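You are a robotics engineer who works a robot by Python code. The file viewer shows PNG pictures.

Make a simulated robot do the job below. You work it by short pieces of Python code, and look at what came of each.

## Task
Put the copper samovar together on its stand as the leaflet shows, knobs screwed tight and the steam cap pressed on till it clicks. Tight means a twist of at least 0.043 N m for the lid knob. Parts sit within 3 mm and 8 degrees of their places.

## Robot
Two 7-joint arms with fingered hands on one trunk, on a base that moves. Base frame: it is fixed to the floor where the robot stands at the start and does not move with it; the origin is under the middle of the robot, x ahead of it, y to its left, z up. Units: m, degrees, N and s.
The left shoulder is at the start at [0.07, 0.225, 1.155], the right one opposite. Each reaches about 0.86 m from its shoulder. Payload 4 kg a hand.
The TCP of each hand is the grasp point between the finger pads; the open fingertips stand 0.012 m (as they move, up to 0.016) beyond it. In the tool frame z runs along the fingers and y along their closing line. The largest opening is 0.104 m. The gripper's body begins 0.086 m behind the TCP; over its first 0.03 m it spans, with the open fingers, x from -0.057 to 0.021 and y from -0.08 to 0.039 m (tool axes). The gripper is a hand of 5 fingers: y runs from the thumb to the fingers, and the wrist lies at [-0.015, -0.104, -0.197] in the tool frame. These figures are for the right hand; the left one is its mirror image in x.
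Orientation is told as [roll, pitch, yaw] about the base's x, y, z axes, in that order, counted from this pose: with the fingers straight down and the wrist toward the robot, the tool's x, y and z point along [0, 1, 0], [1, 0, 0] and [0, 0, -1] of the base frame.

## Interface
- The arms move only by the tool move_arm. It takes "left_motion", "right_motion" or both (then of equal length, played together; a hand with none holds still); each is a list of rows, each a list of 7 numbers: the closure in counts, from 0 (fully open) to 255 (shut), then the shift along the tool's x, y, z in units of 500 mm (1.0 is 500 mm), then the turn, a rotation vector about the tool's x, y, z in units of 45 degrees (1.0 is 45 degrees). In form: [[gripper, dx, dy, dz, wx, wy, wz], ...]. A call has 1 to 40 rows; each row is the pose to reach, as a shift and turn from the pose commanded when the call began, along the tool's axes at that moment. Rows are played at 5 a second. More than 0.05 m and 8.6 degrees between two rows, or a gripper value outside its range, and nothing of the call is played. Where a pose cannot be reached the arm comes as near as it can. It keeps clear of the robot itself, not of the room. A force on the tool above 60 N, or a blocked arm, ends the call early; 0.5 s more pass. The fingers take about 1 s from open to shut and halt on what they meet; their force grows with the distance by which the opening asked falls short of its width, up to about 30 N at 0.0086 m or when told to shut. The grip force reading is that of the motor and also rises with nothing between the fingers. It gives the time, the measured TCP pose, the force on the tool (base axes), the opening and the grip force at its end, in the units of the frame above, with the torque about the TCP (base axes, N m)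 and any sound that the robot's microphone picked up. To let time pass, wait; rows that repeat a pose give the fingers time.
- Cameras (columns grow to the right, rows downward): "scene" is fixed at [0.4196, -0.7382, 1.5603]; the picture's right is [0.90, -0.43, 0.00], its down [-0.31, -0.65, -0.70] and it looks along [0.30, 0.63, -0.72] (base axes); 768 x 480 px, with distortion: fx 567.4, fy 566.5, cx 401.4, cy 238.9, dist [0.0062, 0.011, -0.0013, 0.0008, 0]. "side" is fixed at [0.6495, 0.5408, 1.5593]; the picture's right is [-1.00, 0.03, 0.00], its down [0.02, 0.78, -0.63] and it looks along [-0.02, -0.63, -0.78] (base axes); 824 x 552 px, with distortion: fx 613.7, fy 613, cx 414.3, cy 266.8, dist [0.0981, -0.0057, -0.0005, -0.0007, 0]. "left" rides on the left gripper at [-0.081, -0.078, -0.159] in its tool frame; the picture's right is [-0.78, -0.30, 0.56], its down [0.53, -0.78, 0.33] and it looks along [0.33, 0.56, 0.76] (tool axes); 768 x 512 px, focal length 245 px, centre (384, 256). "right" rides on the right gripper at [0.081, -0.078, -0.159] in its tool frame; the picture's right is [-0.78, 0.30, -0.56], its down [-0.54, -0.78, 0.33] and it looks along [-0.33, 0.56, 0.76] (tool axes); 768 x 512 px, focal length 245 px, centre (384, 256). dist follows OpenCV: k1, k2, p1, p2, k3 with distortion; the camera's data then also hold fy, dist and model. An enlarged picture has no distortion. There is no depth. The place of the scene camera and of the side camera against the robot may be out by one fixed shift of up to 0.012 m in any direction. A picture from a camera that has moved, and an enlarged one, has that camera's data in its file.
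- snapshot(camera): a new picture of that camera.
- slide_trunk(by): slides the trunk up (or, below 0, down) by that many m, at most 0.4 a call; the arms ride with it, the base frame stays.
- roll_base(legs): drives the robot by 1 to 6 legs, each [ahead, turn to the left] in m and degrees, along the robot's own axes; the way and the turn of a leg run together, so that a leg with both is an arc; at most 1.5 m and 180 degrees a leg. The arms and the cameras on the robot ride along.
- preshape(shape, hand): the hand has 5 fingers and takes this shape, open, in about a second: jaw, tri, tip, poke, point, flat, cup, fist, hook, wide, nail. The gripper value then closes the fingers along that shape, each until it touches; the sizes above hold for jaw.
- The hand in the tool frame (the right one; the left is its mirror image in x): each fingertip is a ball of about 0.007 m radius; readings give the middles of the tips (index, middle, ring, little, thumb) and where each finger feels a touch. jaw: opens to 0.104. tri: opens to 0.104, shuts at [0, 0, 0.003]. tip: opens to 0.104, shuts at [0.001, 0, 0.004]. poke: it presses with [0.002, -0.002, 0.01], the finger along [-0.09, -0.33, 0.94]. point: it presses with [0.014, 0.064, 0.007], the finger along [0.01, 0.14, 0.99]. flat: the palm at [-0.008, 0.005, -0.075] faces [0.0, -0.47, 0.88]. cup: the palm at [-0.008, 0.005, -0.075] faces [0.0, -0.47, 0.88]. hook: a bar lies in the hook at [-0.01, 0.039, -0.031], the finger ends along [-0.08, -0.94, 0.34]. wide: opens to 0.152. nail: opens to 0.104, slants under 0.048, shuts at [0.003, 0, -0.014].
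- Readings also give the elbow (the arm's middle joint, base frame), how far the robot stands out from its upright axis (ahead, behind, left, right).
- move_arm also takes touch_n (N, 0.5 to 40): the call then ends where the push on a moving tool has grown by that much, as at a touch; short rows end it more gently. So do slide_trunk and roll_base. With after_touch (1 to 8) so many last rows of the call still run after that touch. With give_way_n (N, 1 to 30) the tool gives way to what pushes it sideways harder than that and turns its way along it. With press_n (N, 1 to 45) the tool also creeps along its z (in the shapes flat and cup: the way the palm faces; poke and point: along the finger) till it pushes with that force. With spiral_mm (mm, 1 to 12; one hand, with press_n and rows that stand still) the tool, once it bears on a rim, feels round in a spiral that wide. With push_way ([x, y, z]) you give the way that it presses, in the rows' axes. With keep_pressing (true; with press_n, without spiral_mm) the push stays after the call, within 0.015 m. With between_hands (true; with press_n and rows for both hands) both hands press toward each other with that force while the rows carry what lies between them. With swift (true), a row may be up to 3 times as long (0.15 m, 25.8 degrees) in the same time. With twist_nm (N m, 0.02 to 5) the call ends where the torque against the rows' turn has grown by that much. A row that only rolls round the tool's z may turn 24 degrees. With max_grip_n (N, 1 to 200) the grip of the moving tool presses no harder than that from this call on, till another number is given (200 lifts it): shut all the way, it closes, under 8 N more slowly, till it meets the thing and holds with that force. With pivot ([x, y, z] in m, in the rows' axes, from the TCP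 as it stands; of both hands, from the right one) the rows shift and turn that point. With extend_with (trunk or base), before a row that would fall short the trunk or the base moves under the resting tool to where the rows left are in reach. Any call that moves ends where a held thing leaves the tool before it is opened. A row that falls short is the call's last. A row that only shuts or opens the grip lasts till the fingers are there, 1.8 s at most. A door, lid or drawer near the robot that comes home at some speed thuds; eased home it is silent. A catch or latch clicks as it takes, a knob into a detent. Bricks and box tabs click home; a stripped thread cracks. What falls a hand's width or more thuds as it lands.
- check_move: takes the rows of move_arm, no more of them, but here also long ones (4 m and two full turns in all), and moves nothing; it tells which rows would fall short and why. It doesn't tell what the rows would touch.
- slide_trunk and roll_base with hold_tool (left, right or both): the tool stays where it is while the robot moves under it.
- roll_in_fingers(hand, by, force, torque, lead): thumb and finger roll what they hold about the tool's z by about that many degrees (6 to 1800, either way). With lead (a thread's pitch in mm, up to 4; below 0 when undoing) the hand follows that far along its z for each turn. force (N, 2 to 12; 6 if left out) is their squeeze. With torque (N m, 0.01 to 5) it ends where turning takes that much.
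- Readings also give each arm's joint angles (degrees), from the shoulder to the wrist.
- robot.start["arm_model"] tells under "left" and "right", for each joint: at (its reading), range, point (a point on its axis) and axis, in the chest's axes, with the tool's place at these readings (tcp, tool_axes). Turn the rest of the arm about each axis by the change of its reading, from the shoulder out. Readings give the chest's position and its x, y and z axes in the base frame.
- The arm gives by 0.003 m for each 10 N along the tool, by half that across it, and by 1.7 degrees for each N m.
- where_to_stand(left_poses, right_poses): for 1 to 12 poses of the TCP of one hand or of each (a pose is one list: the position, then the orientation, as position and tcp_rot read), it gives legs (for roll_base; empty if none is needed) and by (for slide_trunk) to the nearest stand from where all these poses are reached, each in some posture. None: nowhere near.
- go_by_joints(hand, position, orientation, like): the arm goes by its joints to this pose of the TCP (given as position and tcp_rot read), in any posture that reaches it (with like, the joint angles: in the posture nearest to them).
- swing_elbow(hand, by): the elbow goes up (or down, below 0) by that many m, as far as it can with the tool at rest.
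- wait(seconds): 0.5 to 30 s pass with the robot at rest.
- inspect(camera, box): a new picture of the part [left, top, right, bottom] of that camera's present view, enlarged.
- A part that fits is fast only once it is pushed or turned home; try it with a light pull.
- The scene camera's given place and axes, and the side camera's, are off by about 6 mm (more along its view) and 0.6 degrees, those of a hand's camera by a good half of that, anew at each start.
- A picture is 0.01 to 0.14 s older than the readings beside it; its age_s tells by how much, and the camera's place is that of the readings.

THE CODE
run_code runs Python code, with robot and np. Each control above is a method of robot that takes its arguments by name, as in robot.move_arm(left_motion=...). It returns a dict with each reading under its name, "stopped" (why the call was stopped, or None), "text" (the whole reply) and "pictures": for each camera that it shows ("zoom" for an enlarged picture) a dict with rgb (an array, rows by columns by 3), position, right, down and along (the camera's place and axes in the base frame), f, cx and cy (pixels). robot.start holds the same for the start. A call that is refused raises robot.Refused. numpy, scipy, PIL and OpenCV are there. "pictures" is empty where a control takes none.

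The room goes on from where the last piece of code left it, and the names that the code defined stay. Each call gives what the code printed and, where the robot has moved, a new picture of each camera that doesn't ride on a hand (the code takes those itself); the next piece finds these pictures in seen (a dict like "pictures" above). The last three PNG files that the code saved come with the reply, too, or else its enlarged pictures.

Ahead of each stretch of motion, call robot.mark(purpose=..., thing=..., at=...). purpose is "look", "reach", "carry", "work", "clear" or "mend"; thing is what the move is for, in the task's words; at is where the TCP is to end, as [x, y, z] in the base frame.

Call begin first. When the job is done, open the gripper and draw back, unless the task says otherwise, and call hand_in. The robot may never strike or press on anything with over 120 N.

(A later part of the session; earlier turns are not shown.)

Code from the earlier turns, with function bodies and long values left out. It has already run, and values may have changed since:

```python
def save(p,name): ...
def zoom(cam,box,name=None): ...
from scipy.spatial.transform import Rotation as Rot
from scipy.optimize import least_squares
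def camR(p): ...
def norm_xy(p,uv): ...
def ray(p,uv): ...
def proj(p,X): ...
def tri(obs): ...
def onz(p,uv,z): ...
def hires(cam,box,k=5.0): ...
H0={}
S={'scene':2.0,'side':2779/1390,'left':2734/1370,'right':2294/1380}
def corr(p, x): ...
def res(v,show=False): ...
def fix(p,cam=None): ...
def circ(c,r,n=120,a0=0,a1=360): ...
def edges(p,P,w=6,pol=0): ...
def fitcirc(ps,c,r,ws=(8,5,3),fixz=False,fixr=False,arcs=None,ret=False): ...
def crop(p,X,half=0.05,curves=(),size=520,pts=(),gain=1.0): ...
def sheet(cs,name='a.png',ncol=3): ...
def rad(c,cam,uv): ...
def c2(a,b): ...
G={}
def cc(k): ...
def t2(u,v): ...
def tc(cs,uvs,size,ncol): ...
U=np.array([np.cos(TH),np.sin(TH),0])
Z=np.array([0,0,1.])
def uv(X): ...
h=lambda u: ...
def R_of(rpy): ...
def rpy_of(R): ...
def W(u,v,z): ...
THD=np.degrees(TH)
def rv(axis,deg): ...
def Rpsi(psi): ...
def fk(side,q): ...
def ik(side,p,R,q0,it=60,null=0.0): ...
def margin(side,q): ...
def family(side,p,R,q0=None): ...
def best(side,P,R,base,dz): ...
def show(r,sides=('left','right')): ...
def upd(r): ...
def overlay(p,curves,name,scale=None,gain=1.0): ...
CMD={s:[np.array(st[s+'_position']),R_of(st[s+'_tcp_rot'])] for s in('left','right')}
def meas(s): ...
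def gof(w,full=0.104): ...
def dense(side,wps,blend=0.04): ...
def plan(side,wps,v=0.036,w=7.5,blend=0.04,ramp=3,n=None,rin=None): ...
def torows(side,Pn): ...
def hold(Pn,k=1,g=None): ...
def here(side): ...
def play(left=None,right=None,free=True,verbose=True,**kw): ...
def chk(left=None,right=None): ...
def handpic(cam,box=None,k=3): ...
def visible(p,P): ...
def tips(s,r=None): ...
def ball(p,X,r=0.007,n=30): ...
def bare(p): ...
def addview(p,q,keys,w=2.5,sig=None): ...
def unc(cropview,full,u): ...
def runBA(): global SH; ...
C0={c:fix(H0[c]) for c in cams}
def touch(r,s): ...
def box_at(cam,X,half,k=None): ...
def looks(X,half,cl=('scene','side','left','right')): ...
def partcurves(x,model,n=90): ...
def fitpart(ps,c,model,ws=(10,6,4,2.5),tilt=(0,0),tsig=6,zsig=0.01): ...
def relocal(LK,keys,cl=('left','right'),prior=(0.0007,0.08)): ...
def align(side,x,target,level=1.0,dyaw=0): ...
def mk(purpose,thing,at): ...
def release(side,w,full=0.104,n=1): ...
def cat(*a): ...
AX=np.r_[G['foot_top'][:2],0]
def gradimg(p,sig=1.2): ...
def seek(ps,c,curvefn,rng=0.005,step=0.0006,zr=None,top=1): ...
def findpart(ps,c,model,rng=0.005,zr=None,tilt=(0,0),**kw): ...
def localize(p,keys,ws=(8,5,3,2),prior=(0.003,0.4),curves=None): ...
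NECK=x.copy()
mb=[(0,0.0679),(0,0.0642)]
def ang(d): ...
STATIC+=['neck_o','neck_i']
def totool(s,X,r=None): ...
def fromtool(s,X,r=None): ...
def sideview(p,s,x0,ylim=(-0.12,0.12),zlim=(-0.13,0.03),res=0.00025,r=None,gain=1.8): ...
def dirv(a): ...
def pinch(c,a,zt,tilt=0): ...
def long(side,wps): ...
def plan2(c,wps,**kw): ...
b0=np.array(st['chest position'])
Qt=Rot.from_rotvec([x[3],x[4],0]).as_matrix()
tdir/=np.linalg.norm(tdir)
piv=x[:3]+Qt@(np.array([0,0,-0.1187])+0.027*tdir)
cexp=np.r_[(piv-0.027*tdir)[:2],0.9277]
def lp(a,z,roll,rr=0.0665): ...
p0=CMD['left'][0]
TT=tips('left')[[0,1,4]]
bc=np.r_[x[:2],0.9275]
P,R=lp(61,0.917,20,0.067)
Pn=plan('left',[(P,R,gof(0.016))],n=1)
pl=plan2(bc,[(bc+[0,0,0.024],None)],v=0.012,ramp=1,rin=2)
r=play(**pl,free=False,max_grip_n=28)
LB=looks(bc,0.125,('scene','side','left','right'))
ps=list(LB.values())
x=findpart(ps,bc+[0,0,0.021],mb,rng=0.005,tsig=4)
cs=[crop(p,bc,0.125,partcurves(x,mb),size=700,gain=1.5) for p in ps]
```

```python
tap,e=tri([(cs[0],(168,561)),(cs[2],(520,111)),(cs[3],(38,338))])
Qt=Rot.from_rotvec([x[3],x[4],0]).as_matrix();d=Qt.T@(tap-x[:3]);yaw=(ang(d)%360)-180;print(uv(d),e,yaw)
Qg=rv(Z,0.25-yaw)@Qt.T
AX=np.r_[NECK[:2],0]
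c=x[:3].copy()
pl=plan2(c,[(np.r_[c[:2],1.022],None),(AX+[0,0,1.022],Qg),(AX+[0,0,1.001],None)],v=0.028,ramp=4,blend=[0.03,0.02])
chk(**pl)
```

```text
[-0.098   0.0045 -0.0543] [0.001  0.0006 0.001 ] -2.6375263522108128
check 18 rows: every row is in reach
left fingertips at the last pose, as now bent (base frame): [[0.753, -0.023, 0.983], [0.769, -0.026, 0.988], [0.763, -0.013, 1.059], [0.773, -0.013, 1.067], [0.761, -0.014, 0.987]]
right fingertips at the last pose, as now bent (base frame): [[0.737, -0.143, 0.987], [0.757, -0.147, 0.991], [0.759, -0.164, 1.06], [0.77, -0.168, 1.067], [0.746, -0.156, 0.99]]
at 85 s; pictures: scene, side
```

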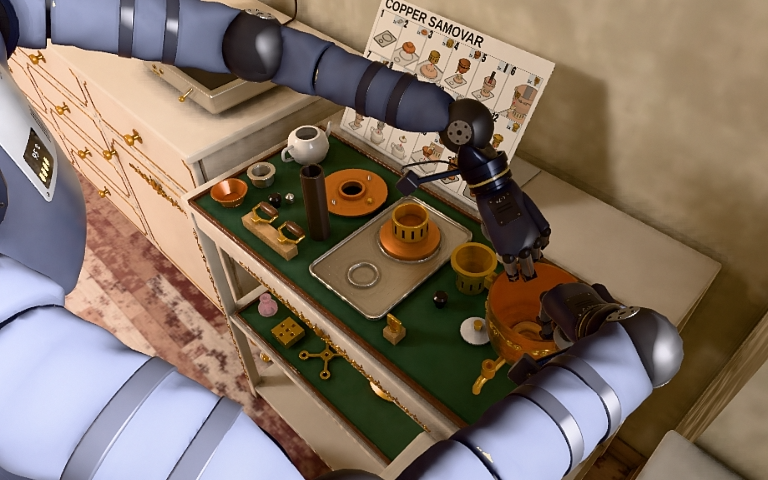

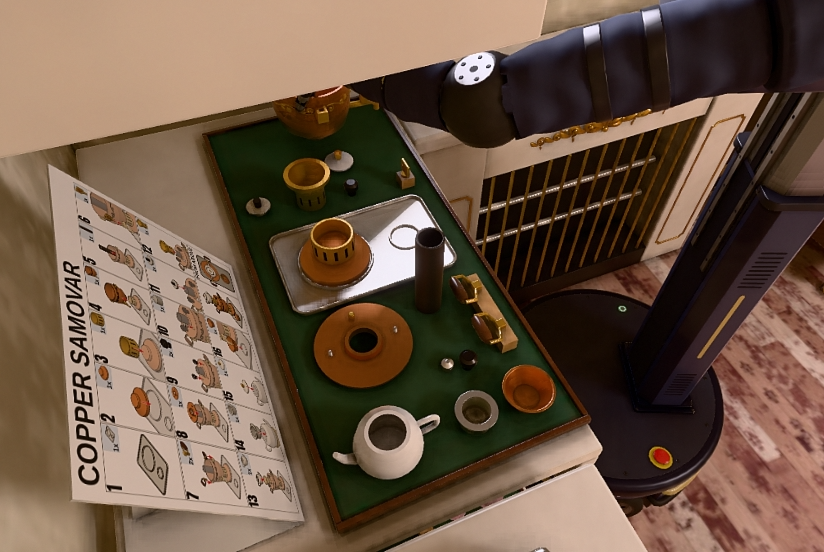

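```python
r=play(**pl,free=False)
for k in('body_o','body_i'):
    if k in STATIC:STATIC.remove(k)
cexp=AX+[0,0,1.001]
LB=looks(cexp-[0,0,0.05],0.135,('scene','side','left','right'));ps=list(LB.values())
x=findpart(ps,cexp,mb,rng=0.005,tsig=4);print(uv(AX))
cs=[crop(p,cexp-[0,0,0.05],0.135,partcurves(x,mb+[(-0.1187,0.027)])+[cc('neck_o'),cc('foot_rim')],size=760,gain=1.5) for p in ps];sheet(cs,'a.png',2)
```

```text
left meas-target mm(uvz) [-1.4  0.5 -1.4] deg [-0.47 -0.22 -0.19]
right meas-target mm(uvz) [ 0.4 -0.3 -0.2] deg [-0.02 -0.02 -0.09]
t 89.1 stopped: None
  left uv [ 0.698  -0.2983  0.9883] rot [18.6, -0.4, -94.6] F [-0.7, -3.1, -3.2] T [-0.04, -0.01, -0.05] open 0.0003 gf 28.2 q [66.2, 49.0, -76.9, 89.7, 99.8, -50.5, -69.1] elb [0.55 0.09 1.21]
  right uv [ 0.6389 -0.4174  0.9925] rot [-9.3, -5.8, 80.9] F [-0.5, 2.4, -3.6] T [0.03, 0.02, 0.01] open 0.0002 gf 28.2 q [64.3, 21.9, -73.5, 82.7, 79.5, -50.9, -33.9] elb [ 0.29 -0.67  1.17]
  >> ["left joints allow a turn about the tool's z of: [140.0, -160.0]", "right joints allow a turn about the tool's z of: [140.0, -110.0]"]
fit uvz [ 0.671  -0.3584  0.9995] tilt about u,v deg [-0.52 -0.5 ] inl 0.58 507
[ 0.6704 -0.3588  0.    ]
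at 89 s; pictures: scene, side, a.png
```

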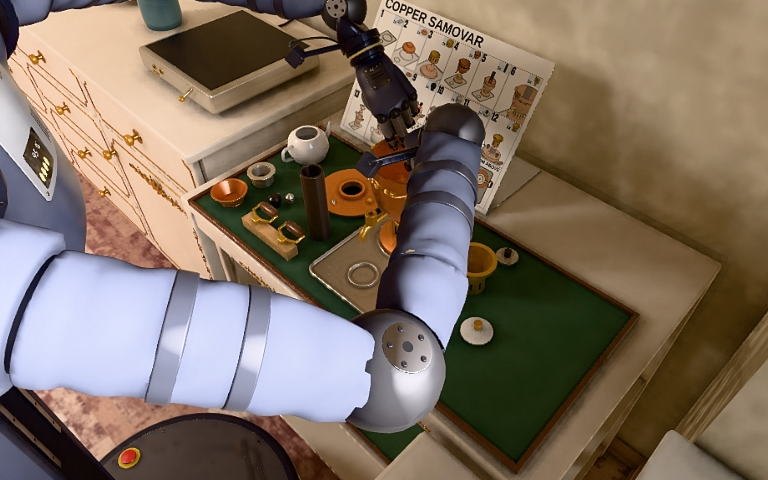

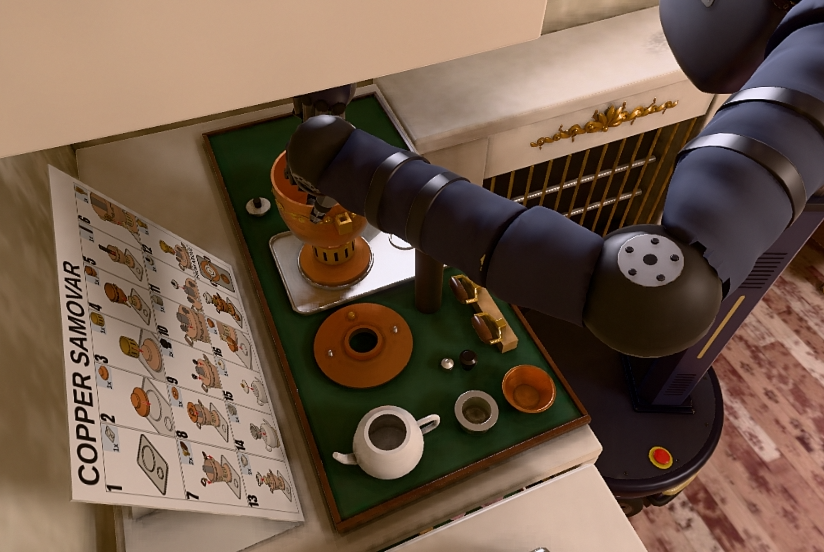

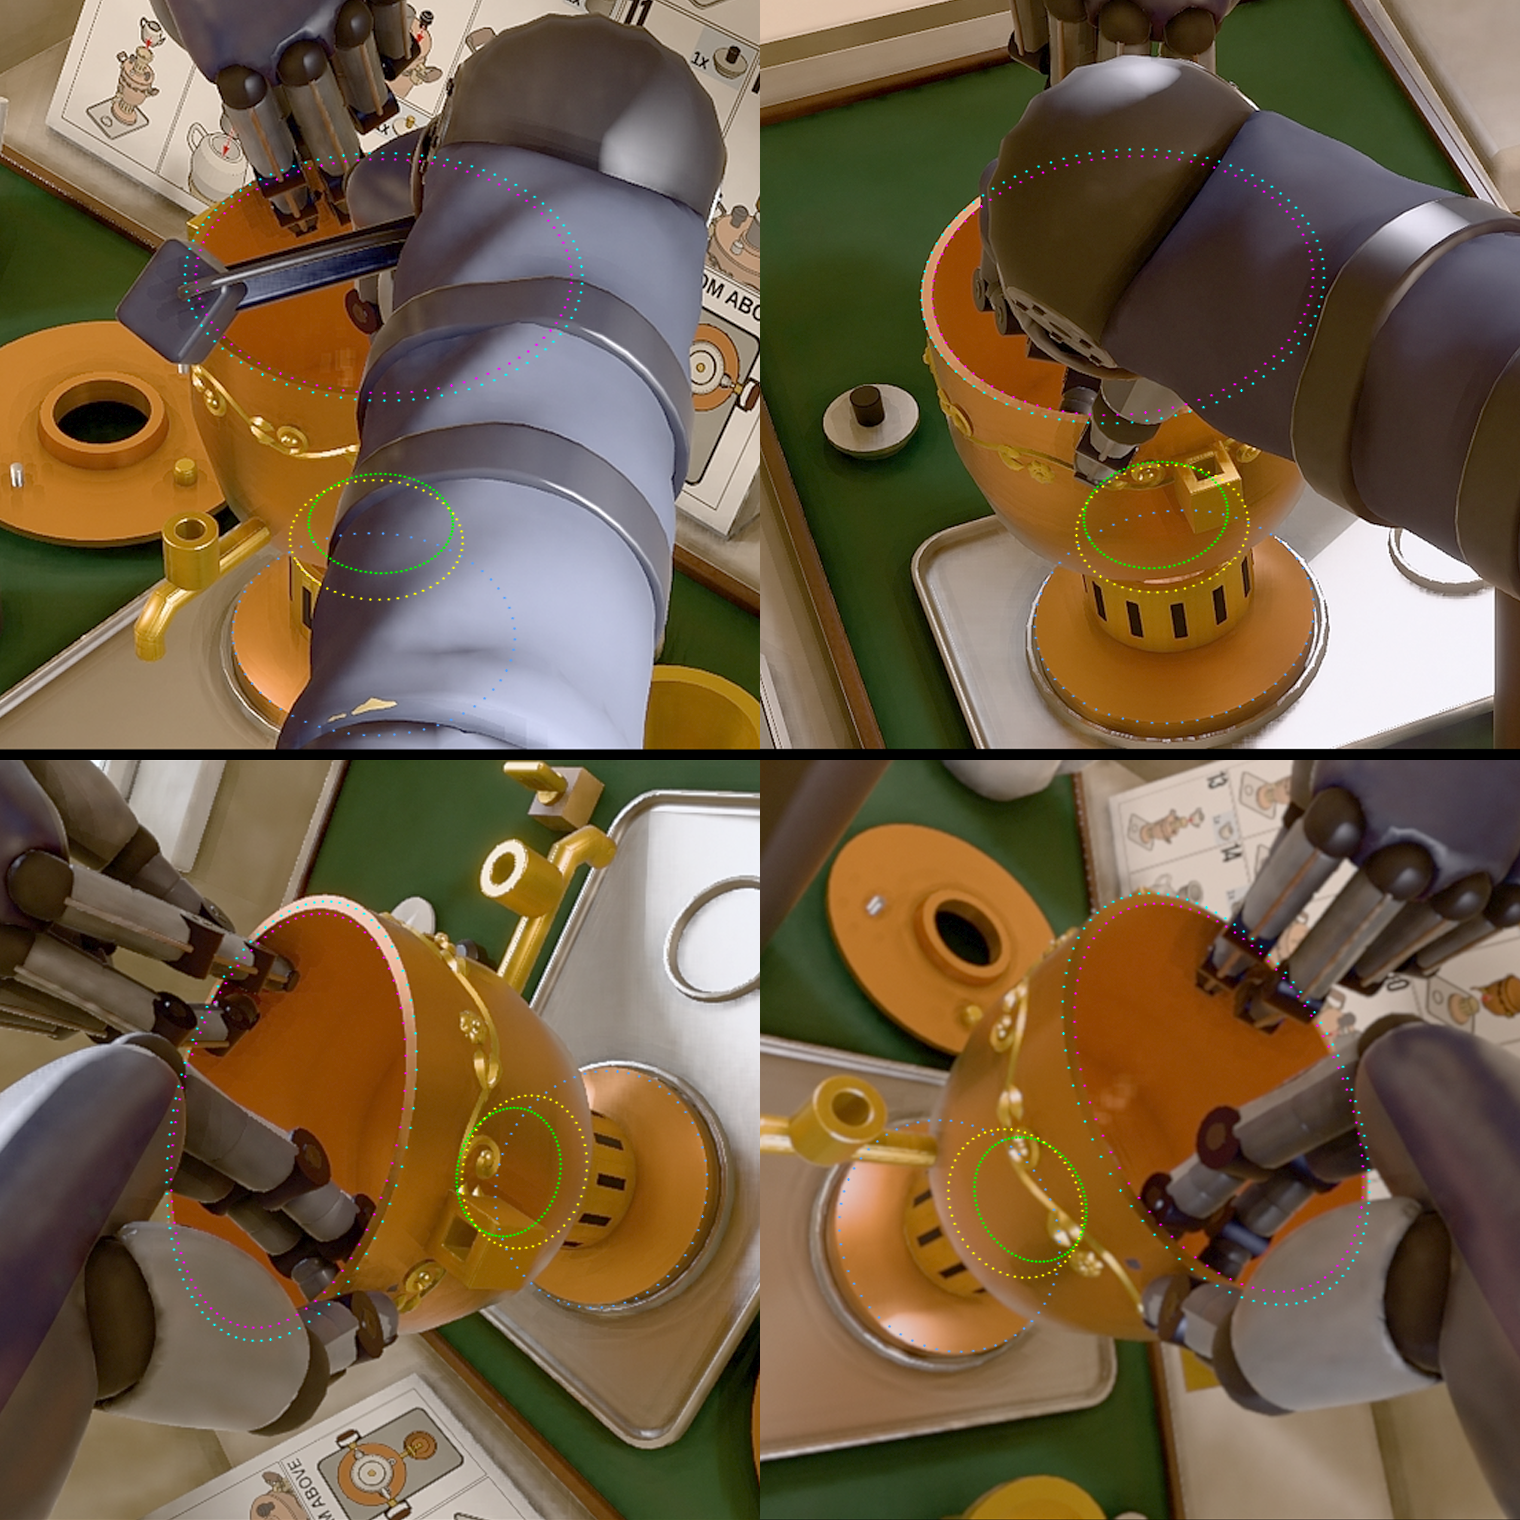

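```python
p2=[C0['scene'],C0['side']]
b0f=fitpart(p2,W(0.7198,-0.6455,0.9277),mb,ws=(4,2.5))
t0_=tri([(fix(H0['scene']),np.array((892,806))*2),(fix(H0['side']),np.array((653,115))*S['side'])])[0]
vo,q1=fitcirc(p2,t0_,0.0097,ws=(4,3,2));vi,q2=fitcirc(p2,t0_,0.005,ws=(4,3,2));print(uv(vo[:3]-b0f[:3]),vo[3],q1,uv(vi[:3]-b0f[:3]),vi[3],q2)
Q0=Rot.from_rotvec([b0f[3],b0f[4],0]).as_matrix();dt=Q0.T@(vo[:3]-b0f[:3]);TAPR,TAPZ=np.linalg.norm(dt[:2]),dt[2];print(TAPR,TAPZ)
def bodycurves(x):
    R=Rot.from_rotvec([x[3],x[4],0]).as_matrix()@rv(Z,THD+np.degrees(x[5]))
    Ps=[circ([0,0,0],0.0679,90),circ([0,0,0],0.0642,90),circ([-TAPR,0,TAPZ],vo[3],40),circ([-TAPR,0,TAPZ],vi[3],30)]
    return [P@R.T+x[:3] for P in Ps]
def fitgen(ps,x,fn,ws=(6,4,2.5),sig=None,wts=None):
    x=np.array(x,float);x0=x.copy();sig=np.array(sig if sig is not None else [0.01]*3+[0.1]*(len(x)-3))
    for w in ws:
        E=[[edges(p,P,w) for P in fn(x)] for p in ps]
        def f(x):
            Ps=fn(x)
            return np.r_[np.concatenate([(((proj(p,P)-e)*n).sum(1))[ok] for p,Ep in zip(ps,E) for P,(e,n,ok) in zip(Ps,Ep)]),np.tile((x-x0)/sig*0.2,25)]
        x=least_squares(f,x,loss='cauchy',f_scale=0.8,x_scale=0.001).x
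    rr=f(x)[:-25*len(x)]
    print('fit uvz',uv(x[:3]).round(4),'tilt u,v',np.degrees(uv([x[3],x[4],0]))[:2].round(2) if len(x)>4 else '','yaw',np.degrees(x[5:]).round(2),'inl',(np.abs(rr)<1.2).mean().round(2),len(rr))
    return x
relocal(LB,STATIC);ps=list(LB.values())
tap,e=tri([(cs[0],(190,529)),(cs[2],(505,869-760)),(cs[3],(850-760,1104-760))]);print(uv(tap-x[:3]),e)
y0=np.radians((ang(tap-x[:3])%360)-180)
xb=fitgen(ps,np.r_[x,y0],bodycurves);xb2=fitgen(ps[:2],xb,bodycurves,ws=(4,2.5))
for xx in(xb,xb2):print('bottom off',(uv(xx[:3]+Rot.from_rotvec([xx[3],xx[4],0]).as_matrix()@[0,0,-0.1187]-AX)*1000).round(1))
cs=[crop(p,cexp-[0,0,0.03]-0.025*U,0.11,bodycurves(xb),size=700,gain=1.5) for p in ps];sheet(cs,'a.png',2)
```

```text
fit uvz [ 0.7198 -0.6455  0.9278] tilt about u,v deg [0.02 0.01] inl 0.99 263
[-0.0981 -0.0004 -0.0539] 0.00949157855714865 0.89 [-0.0979 -0.0002 -0.0537] 0.0053055881239068466 0.89
0.09804829272008893 -0.05394149910125722
left reloc [0.9 0.8 0.4] [-0.12 -0.03 -0.02] [  0.73 891.  ]
right reloc [1.1 1.  0.3] [-0.    0.06  0.02] [  0.74 818.  ]
[-0.0987 -0.0018 -0.0536] [0.001  0.0007 0.0004]
fit uvz [ 0.6712 -0.3579  1.0004] tilt u,v [-0.88 -0.16] yaw [1.05] inl 0.81 739
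fit uvz [ 0.671  -0.3576  1.0004] tilt u,v [-1.09 -0.37] yaw [1.05] inl 0.78 328
bottom off [  1.1  -0.9 881.7]
bottom off [  1.4  -1.  881.7]
at 89 s; pictures: a.png
```

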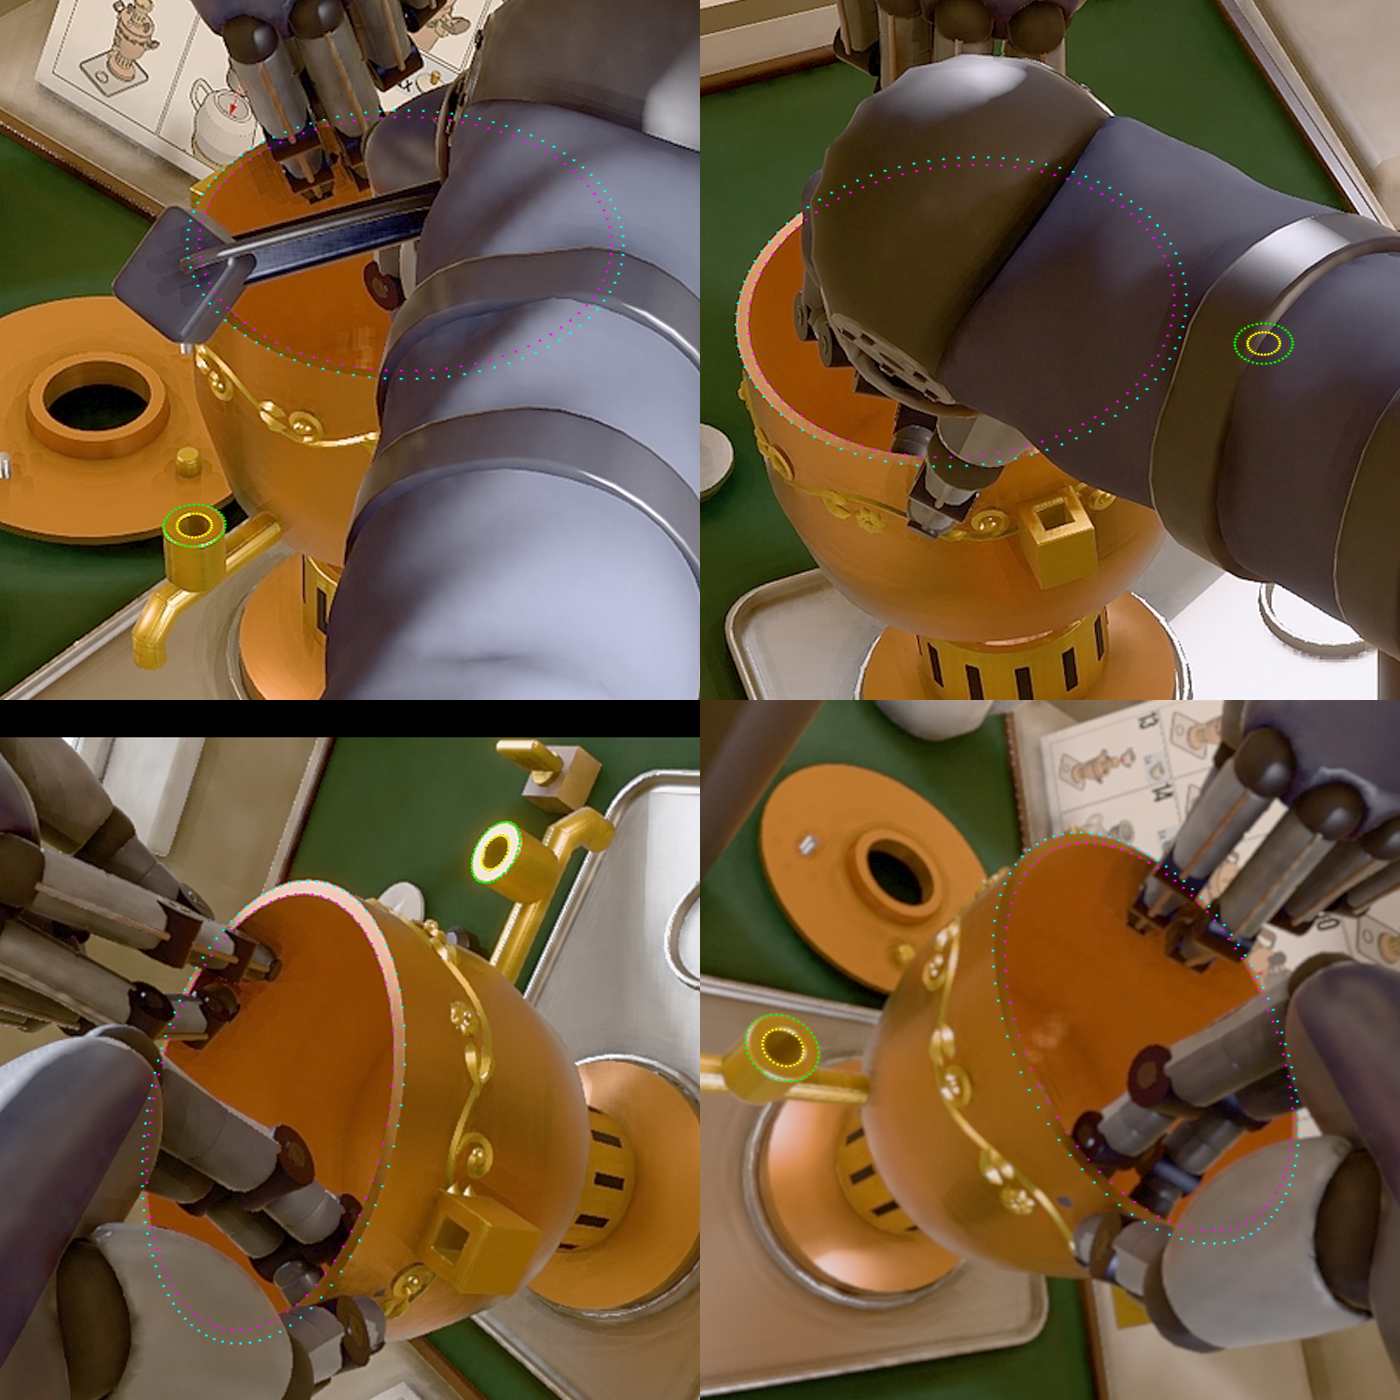

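```python
Qt=Rot.from_rotvec([xb[3],xb[4],0]).as_matrix();Qg=rv(Z,0.25-np.degrees(xb[5]))@Qt.T
pl=plan2(xb[:3],[(AX+[0,0,0.996],Qg),(AX+[0,0,0.975],None)],v=0.004,w=1.5,ramp=0,blend=0.002)
r=play(**pl,free=False,touch_n=7)
cexp=np.r_[AX[:2],meas('left')[0][2]+0.012]
LB=looks(cexp-[0,0,0.05],0.135,('scene','side','left','right'));relocal(LB,STATIC);ps=list(LB.values())
c1=seek(ps,cexp,lambda c:bodycurves(np.r_[c,0,0,0.004]),0.004);xb=fitgen(ps,np.r_[c1,0,0,0.004],bodycurves)
print('bottom off',(uv(xb[:3]+Rot.from_rotvec([xb[3],xb[4],0]).as_matrix()@[0,0,-0.1187]-AX)*1000).round(1))
cs=[crop(p,cexp-[0,0,0.05]-0.02*U,0.125,bodycurves(xb)+[cc('foot_rim')],size=640,gain=1.5) for p in ps];sheet(cs,'a.png',2)
```

```text
left meas-target mm(uvz) [-0.3 -0.   7.1] deg [-0.78 -0.1   0.11]
right meas-target mm(uvz) [1.2 0.9 8.2] deg [ 0.15 -0.35  0.15]
t 91.1 stopped: stopped in row 7 (right hand): the force on the tool changed by as much as was asked; the commanded pose now lies on the row's line, as far along as the tool got
  left uv [ 0.6991 -0.3001  0.9723] rot [18.1, 0.0, -95.1] F [-1.2, -2.1, -1.5] T [-0.04, 0.0, -0.03] open 0.0003 gf 28.3 q [64.8, 47.6, -76.9, 87.5, 99.5, -50.4, -70.8] elb [0.55 0.08 1.21]
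  right uv [ 0.6382 -0.4166  0.9747] rot [-8.9, -6.8, 80.3] F [0.1, 3.1, -1.9] T [0.02, 0.0, -0.07] open 0.0002 gf 28.0 q [62.0, 22.0, -73.3, 81.8, 79.3, -49.0, -35.1] elb [ 0.28 -0.66  1.16]
  >> ["left joints allow a turn about the tool's z of: [140.0, -190.0]", "right joints allow a turn about the tool's z of: [140.0, -100.0]", "stopped in row 7 (right hand): the force on the tool changed by as much as was asked; the commanded pose now lies on the row's line, as far along as the tool got"]
left reloc [ 2.5 -0.1  0.2] [-0.06 -0.05  0.02] [  0.73 799.  ]
right reloc [0.3 0.5 0.4] [0.   0.04 0.04] [  0.74 796.  ]
fit uvz [ 0.6705 -0.3584  0.9837] tilt u,v [-0.02 -0.12] yaw [-0.46] inl 0.81 766
bottom off [  0.4   0.4 865. ]
at 91 s; pictures: scene, side, a.png
```

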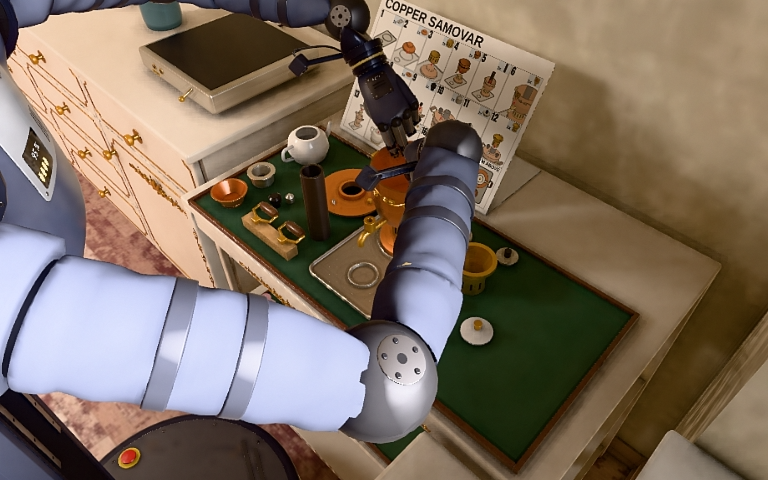

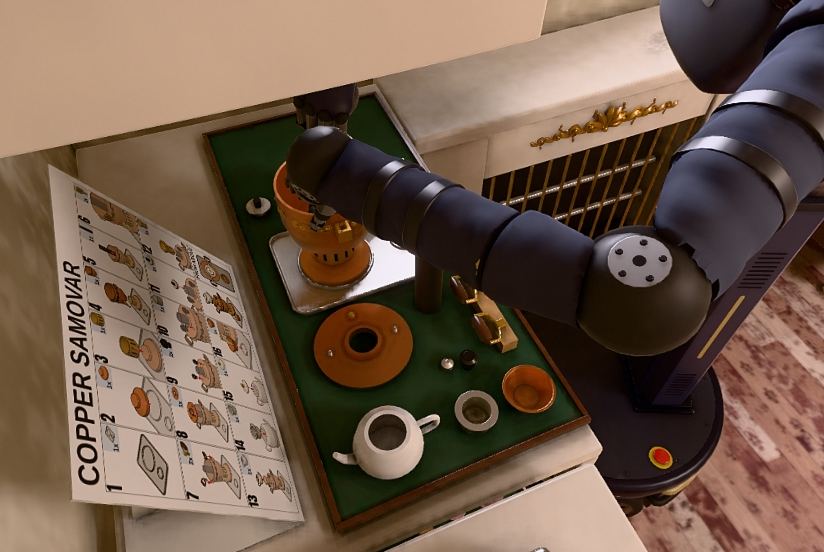

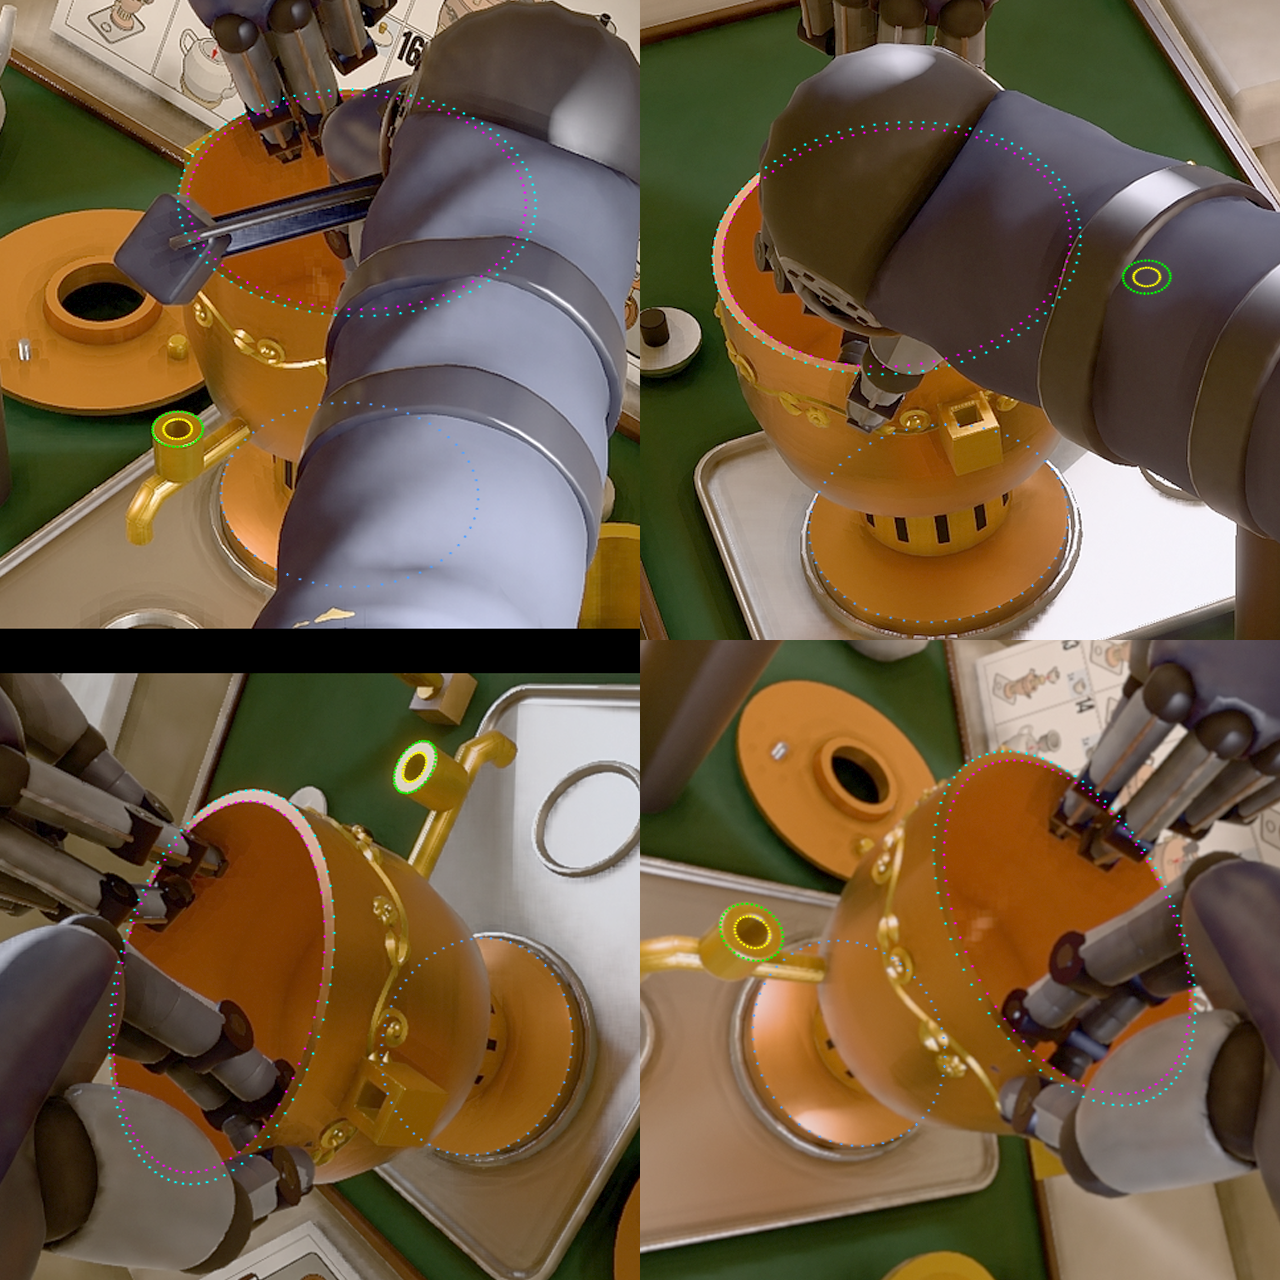

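```python
def Rg(psi,roll=0,pitch=0): return Rpsi(psi)@rv([0,1,0],roll)@rv([1,0,0],pitch)
print('wrist check',uv(Rg(90,-35)@[-0.015,-0.104,-0.197]),uv(Rg(-90,25)@[0.015,-0.104,-0.197]),uv(Rg(0,0,-25)@[0,-0.104,-0.197]))
poses=[('left','chim',(0.569,-0.225,0.945),Rg(-40)),('left','chimup',(0.67,-0.359,1.13),Rg(-40)),
('right','key',(0.498,-0.483,0.85),Rg(90,-35)),('right','keypl',(0.572,-0.359,0.97),Rg(90,-35)),
('right','h2',(0.528,-0.209,0.845),Rg(0)),('right','h2pl',(0.67,-0.25,0.99),Rg(90)),
('left','h1',(0.528,-0.134,0.845),Rg(0)),('left','h1pl',(0.67,-0.467,0.99),Rg(-90)),
('left','lid',(0.685,-0.19,0.83),Rg(40)),('left','lidpl',(0.67,-0.359,1.05),Rg(-50)),
('left','k1',(0.563,-0.104,0.83),Rg(-40)),('left','k1pl',(0.67,-0.31,1.01),Rg(-10)),('right','k2',(0.594,-0.495,0.83),Rg(20)),('right','k2pl',(0.67,-0.408,1.01),Rg(10)),
('left','cap',(0.59,-0.113,0.82),Rg(-90,20)),('left','cappl',(0.621,-0.359,1.0),Rg(-90,20)),
('right','damp',(0.754,-0.516,0.83),Rg(15)),('right','damppl',(0.67,-0.359,1.06),Rg(30)),('right','crown',(0.666,-0.5035,0.87),Rg(20)),
('left','pot',(0.71,-0.032,0.835),Rg(45)),('left','potpl',(0.67,-0.359,1.09),Rg(-45)),('left','str',(0.589,-0.029,0.84),Rg(-30)),('left','strpl',(0.67,-0.359,1.16),Rg(-45)),
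('right','tpl',(0.591,-0.574,0.83),Rg(20)),('right','tplpl',(0.67,-0.359,1.16),Rg(35)),('left','bowl',(0.49,-0.005,0.833),Rg(-45,0,-25)),('left','bowlpl',(0.525,-0.335,0.836),Rg(-45,0,-25))]
print(' '*16,[n for s,n,_,_ in poses])
for hd,fw in((-2.5,0),(8,0),(12,0),(16,0),(12,0.03),(20,0.03)):
    b=b0+fw*np.array([np.cos(np.radians(hd)),np.sin(np.radians(hd)),0])
    print(hd,fw,{n:round(best(s,W(*p_),R,(b[0],b[1],hd),0.147)[0]) for s,n,p_,R in poses})
```

```text
wrist check [-0.1007 -0.104   0.17  ] [-0.0697  0.104   0.1849] [-0.1775  0.      0.1346]
                 ['chim', 'chimup', 'key', 'keypl', 'h2', 'h2pl', 'h1', 'h1pl', 'lid', 'lidpl', 'k1', 'k1pl', 'k2', 'k2pl', 'cap', 'cappl', 'damp', 'damppl', 'crown', 'pot', 'potpl', 'str', 'strpl', 'tpl', 'tplpl', 'bowl', 'bowlpl']
-2.5 0 {'chim': 14, 'chimup': 38, 'key': 46, 'keypl': 41, 'h2': 19, 'h2pl': 3, 'h1': 16, 'h1pl': 45, 'lid': 30, 'lidpl': 40, 'k1': 26, 'k1pl': 34, 'k2': 51, 'k2pl': 37, 'cap': 35, 'cappl': 32, 'damp': -99, 'damppl': 34, 'crown': 43, 'pot': 39, 'potpl': 38, 'str': 28, 'strpl': 39, 'tpl': 56, 'tplpl': 34, 'bowl': 21, 'bowlpl': 33}
8 0 {'chim': 22, 'chimup': 48, 'key': 26, 'keypl': 32, 'h2': 28, 'h2pl': 25, 'h1': 21, 'h1pl': 27, 'lid': 33, 'lidpl': 49, 'k1': 31, 'k1pl': 40, 'k2': 54, 'k2pl': 49, 'cap': 41, 'cappl': 42, 'damp': 38, 'damppl': 50, 'crown': 59, 'pot': 39, 'potpl': 49, 'str': 32, 'strpl': 49, 'tpl': 59, 'tplpl': 50, 'bowl': 23, 'bowlpl': 39}
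12 0 {'chim': 25, 'chimup': 42, 'key': 27, 'keypl': 29, 'h2': 32, 'h2pl': 33, 'h1': 24, 'h1pl': 20, 'lid': 34, 'lidpl': 43, 'k1': 33, 'k1pl': 42, 'k2': 51, 'k2pl': 45, 'cap': 43, 'cappl': 45, 'damp': 46, 'damppl': 48, 'crown': 62, 'pot': 39, 'potpl': 43, 'str': 34, 'strpl': 43, 'tpl': 56, 'tplpl': 50, 'bowl': 23, 'bowlpl': 41}
16 0 {'chim': 28, 'chimup': 36, 'key': 34, 'keypl': 25, 'h2': 34, 'h2pl': 39, 'h1': 26, 'h1pl': 11, 'lid': 33, 'lidpl': 37, 'k1': 36, 'k1pl': 38, 'k2': 48, 'k2pl': 41, 'cap': 46, 'cappl': 41, 'damp': 52, 'damppl': 44, 'crown': 58, 'pot': 38, 'potpl': 37, 'str': 37, 'strpl': 37, 'tpl': 53, 'tplpl': 46, 'bowl': 35, 'bowlpl': 44}
12 0.03 {'chim': 19, 'chimup': 44, 'key': 31, 'keypl': 23, 'h2': 30, 'h2pl': 36, 'h1': 20, 'h1pl': 24, 'lid': 31, 'lidpl': 45, 'k1': 28, 'k1pl': 39, 'k2': 45, 'k2pl': 38, 'cap': 38, 'cappl': 39, 'damp': 53, 'damppl': 41, 'crown': 54, 'pot': 37, 'potpl': 45, 'str': 30, 'strpl': 45, 'tpl': 50, 'tplpl': 42, 'bowl': 25, 'bowlpl': 38}
20 0.03 {'chim': 26, 'chimup': 32, 'key': 28, 'keypl': 17, 'h2': 30, 'h2pl': 50, 'h1': 25, 'h1pl': 9, 'lid': 30, 'lidpl': 33, 'k1': 33, 'k1pl': 33, 'k2': 39, 'k2pl': 31, 'cap': 43, 'cappl': 37, 'damp': 66, 'damppl': 33, 'crown': 48, 'pot': 37, 'potpl': 33, 'str': 34, 'strpl': 33, 'tpl': 45, 'tplpl': 35, 'bowl': 33, 'bowlpl': 42}
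at 91 s; pictures: none, as the robot has not moved
```

```python
for s in('left','right'):CMD[s]=list(meas(s))
mk('clear','body',CMD['left'][0]+[0,0,0.05])
r=play(left=release('left',0.022),right=release('right',0.022),free=False,verbose=False)
chim=G['chim_o'][:3].copy()
mk('reach','chimney',chim-[0,0,0.012])
pL,pR=CMD['left'][0],CMD['right'][0]
PnL=plan('left',[(pL+[0,0,0.055],None),(np.r_[chim[:2],1.03]+0.02*U,Rg(-45),gof(0.06))],blend=0.02,ramp=3,rin=2)
PnR=plan('right',[(pR+[0,0,0.055],None),(W(0.53,-0.50,1.03),Rg(75,-25),gof(0.04)),(W(0.49,-0.50,0.94),Rg(85,-33))],blend=[0.02,0.05],ramp=3,rin=2)
chk(left=PnL,right=PnR)
r=play(left=PnL,right=PnR)
r=upd(robot.roll_base(legs=[[0,12.5]],hold_tool='both'));show(r);print(r['robot x, y, heading'])
for s in('left','right'):CMD[s]=list(meas(s))
cexp=np.r_[AX[:2],0.9837]
LB=looks(cexp-[0,0,0.05],0.135,('scene','side','left','right'));relocal(LB,STATIC);ps=list(LB.values())
c1=seek(ps,cexp,lambda c:bodycurves(np.r_[c,0,0,0.0]),0.003);xb=fitgen(ps,np.r_[c1,0,0,0.0],bodycurves)
cs=[crop(p,cexp-[0,0,0.05]-0.02*U,0.125,bodycurves(xb)+[cc('foot_rim')],size=640,gain=1.5) for p in ps];sheet(cs,'a.png',2)
```

```text
check 14 rows: every row is in reach
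left fingertips at the last pose, as now bent (base frame): [[0.643, -0.006, 1.026], [0.651, 0.011, 1.026], [0.634, 0.035, 1.086], [0.638, 0.045, 1.094], [0.613, 0.017, 1.027]]
right fingertips at the last pose, as now bent (base frame): [[0.628, -0.269, 0.932], [0.642, -0.265, 0.942], [0.631, -0.293, 1.002], [0.637, -0.292, 1.015], [0.645, -0.303, 0.938]]
left meas-target mm(uvz) [ 0.6 -0.4  0.4] deg [ 0.42  0.   -0.  ]
right meas-target mm(uvz) [-3.3 -0.8  1.8] deg [-0.28  0.23 -0.5 ]
t 95.8 stopped: None
  left uv [ 0.5898 -0.2249  1.0304] rot [0.3, 0.3, -23.3] F [-0.1, 0.2, -0.2] T [0.0, -0.02, 0.0] open 0.0584 gf 0.1 q [62.8, 65.7, -75.4, 132.0, 47.4, -64.3, 50.2] elb [0.5  0.17 1.23]
  right uv [ 0.4867 -0.5008  0.9418] rot [-32.8, 0.3, 106.2] F [-0.5, -0.4, -0.1] T [0.0, 0.0, -0.01] open 0.0397 gf 0.0 q [49.8, 53.3, -75.5, 112.6, 79.3, -36.9, -71.6] elb [ 0.12 -0.75  1.17]
  >> ["left joints allow a turn about the tool's z of: [220.0, -110.0]", "right joints allow a turn about the tool's z of: [110.0, -210.0]"]
t 98.7 stopped: None
  left uv [ 0.5899 -0.2246  1.0303] rot [0.3, 0.4, -23.2] F [-0.3, 0.0, 0.1] T [-0.01, -0.01, -0.02] open 0.0584 gf 0.1 q [66.9, 46.8, -77.7, 121.9, 49.4, -66.5, 43.8] elb [0.48 0.16 1.21]
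  right uv [ 0.4871 -0.5007  0.9415] rot [-32.8, 0.3, 106.8] F [0.3, -0.2, 0.8] T [0.02, 0.0, -0.01] open 0.0398 gf 0.1 q [42.6, 71.3, -73.8, 121.0, 77.0, -26.5, -66.9] elb [ 0.15 -0.77  1.22]
[0.1753, -0.168, 10.4]
left reloc [0.1 0.7 0.8] [ 0.01 -0.03  0.08] [  0.74 812.  ]
right reloc [0.3 0.  0.6] [-0.01  0.06  0.01] [  0.67 957.  ]
fit uvz [ 0.6707 -0.3583  0.9835] tilt u,v [-0.06 -0.04] yaw [-0.66] inl 0.87 784
at 99 s; pictures: scene, side, a.png
```

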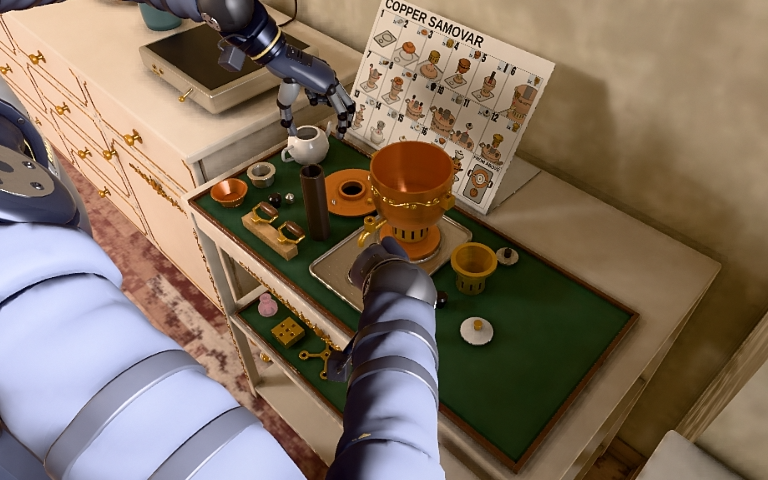

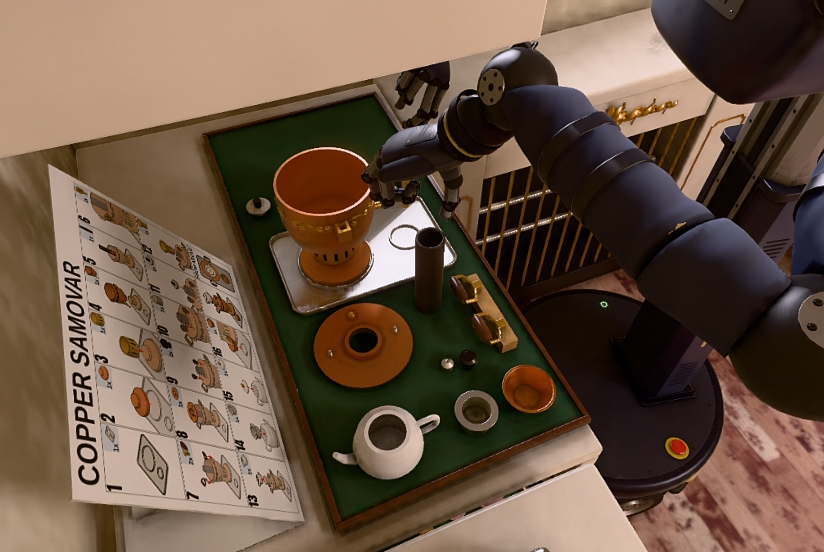

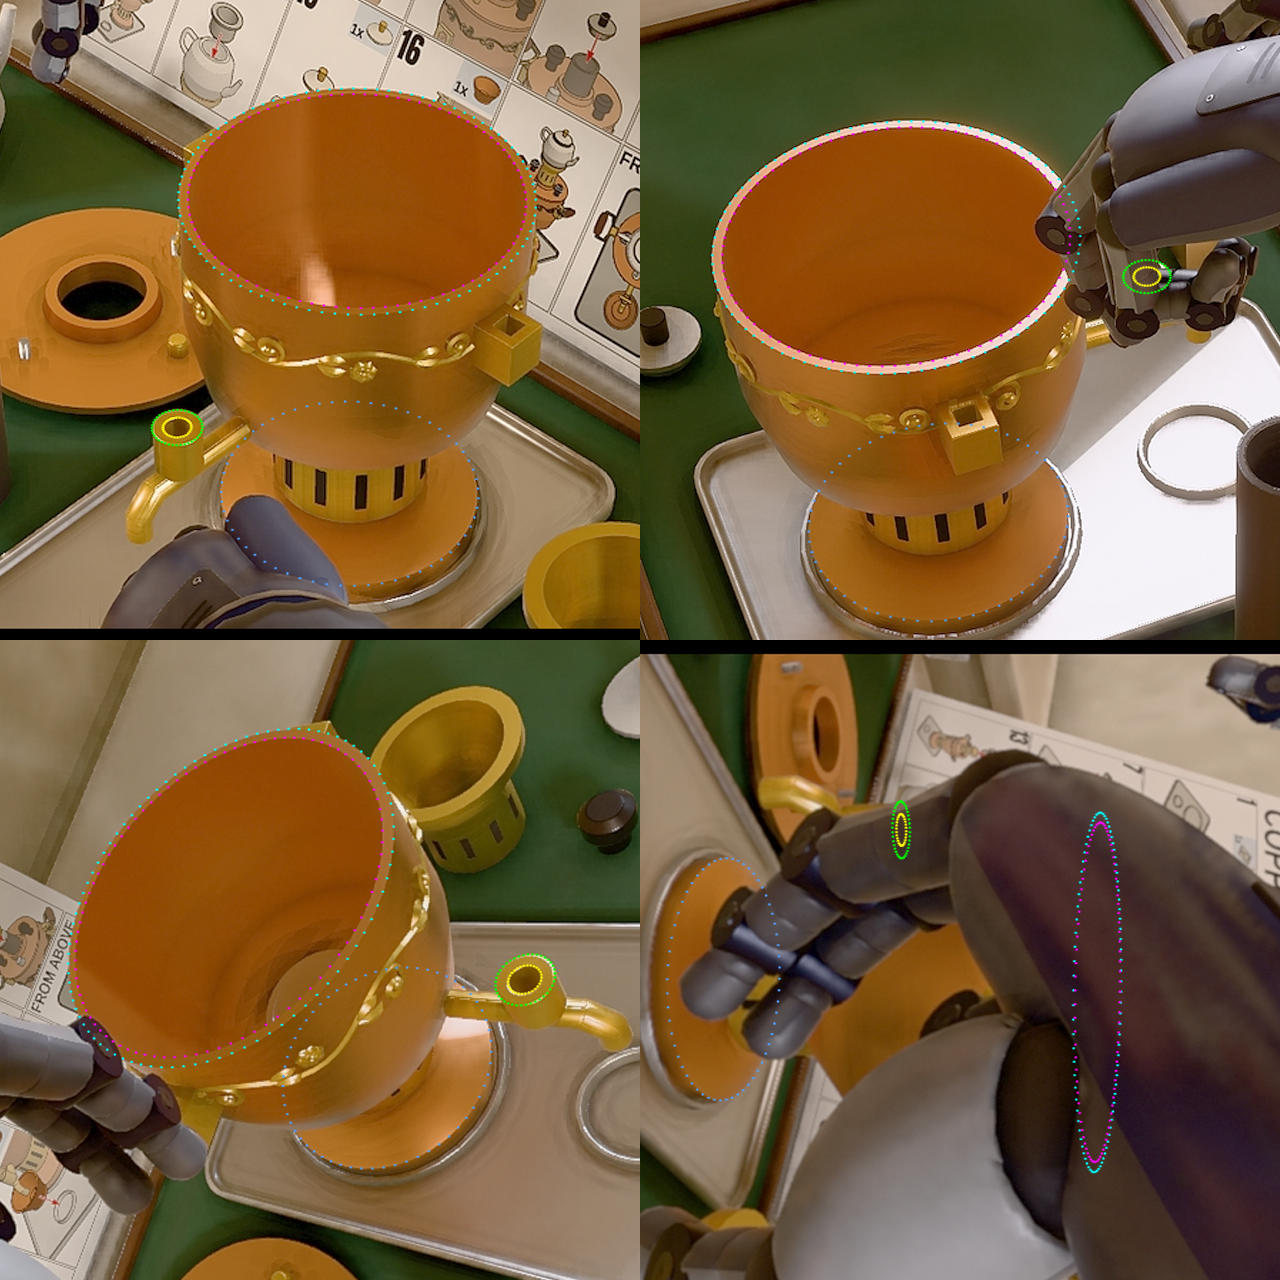

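```python
BODY=xb.copy();AX=np.r_[BODY[:2],0]
for k in('body_o','body_i'):G[k][:3]=BODY[:3]
STATIC+=['body_o','body_i'];[STATIC.remove(k) for k in('neck_o','neck_i')]
LC=looks(chim,0.06,('scene','side','left'));mc=[(0,0.0199),(0,0.0163)]
x=findpart(list(LC.values()),chim,mc,rng=0.003,tsig=0.3);chim=x[:3].copy()
mk('reach','chimney',chim-[0,0,0.011])
Pn=plan('left',[(chim+[0,0,0.03],Rg(-45)),(chim-[0,0,0.011],None,gof(0.054))],blend=0.02,v=0.024,ramp=3,rin=1)
r=play(left=hold(hold(Pn,1),3,255),max_grip_n=25,free=False);touch(r,'left')
LC=looks(chim,0.06,('scene','side','left'));ps=list(LC.values())
x=findpart(ps,chim,mc,rng=0.003,tsig=1)
sheet([crop(p,chim,0.06,partcurves(x,mc),size=500,gain=1.6) for p in ps])
```

```text
fit uvz [ 0.5692 -0.2247  0.9572] tilt about u,v deg [0.12 0.63] inl 0.63 540
left meas-target mm(uvz) [ 0.4 -0.1  0.9] deg [-0.14  0.14  0.2 ]
t 101.9 stopped: None
  left uv [ 0.5695 -0.2248  0.9471] rot [-0.2, 0.0, -23.1] F [-0.1, 0.2, 0.9] T [0.02, 0.02, 0.0] open 0.0302 gf 17.5 q [55.8, 46.2, -81.6, 119.9, 35.3, -59.6, 47.3] elb [0.46 0.17 1.17]
  >> ["left joints allow a turn about the tool's z of: [210.0, -70.0]"]
   left_mean force: [0.08, -0.22, -0.11]
   left_fingertips: [[-0.0094, 0.0216, 0.0038], [0.0088, 0.0234, 0.0045], [0.0254, -0.0069, -0.0615], [0.0347, -0.0079, -0.0667], [-0.001, -0.0245, 0.0035]]
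   left_touch: [[-0.0081, 0.0171, 0.0039], [0.0076, 0.0182, 0.0043], -, -, [0.0005, -0.0197, 0.003]]
fit uvz [ 0.5694 -0.2238  0.9575] tilt about u,v deg [-1.11  0.35] inl 0.77 493
at 102 s; pictures: scene, side, a.png
```

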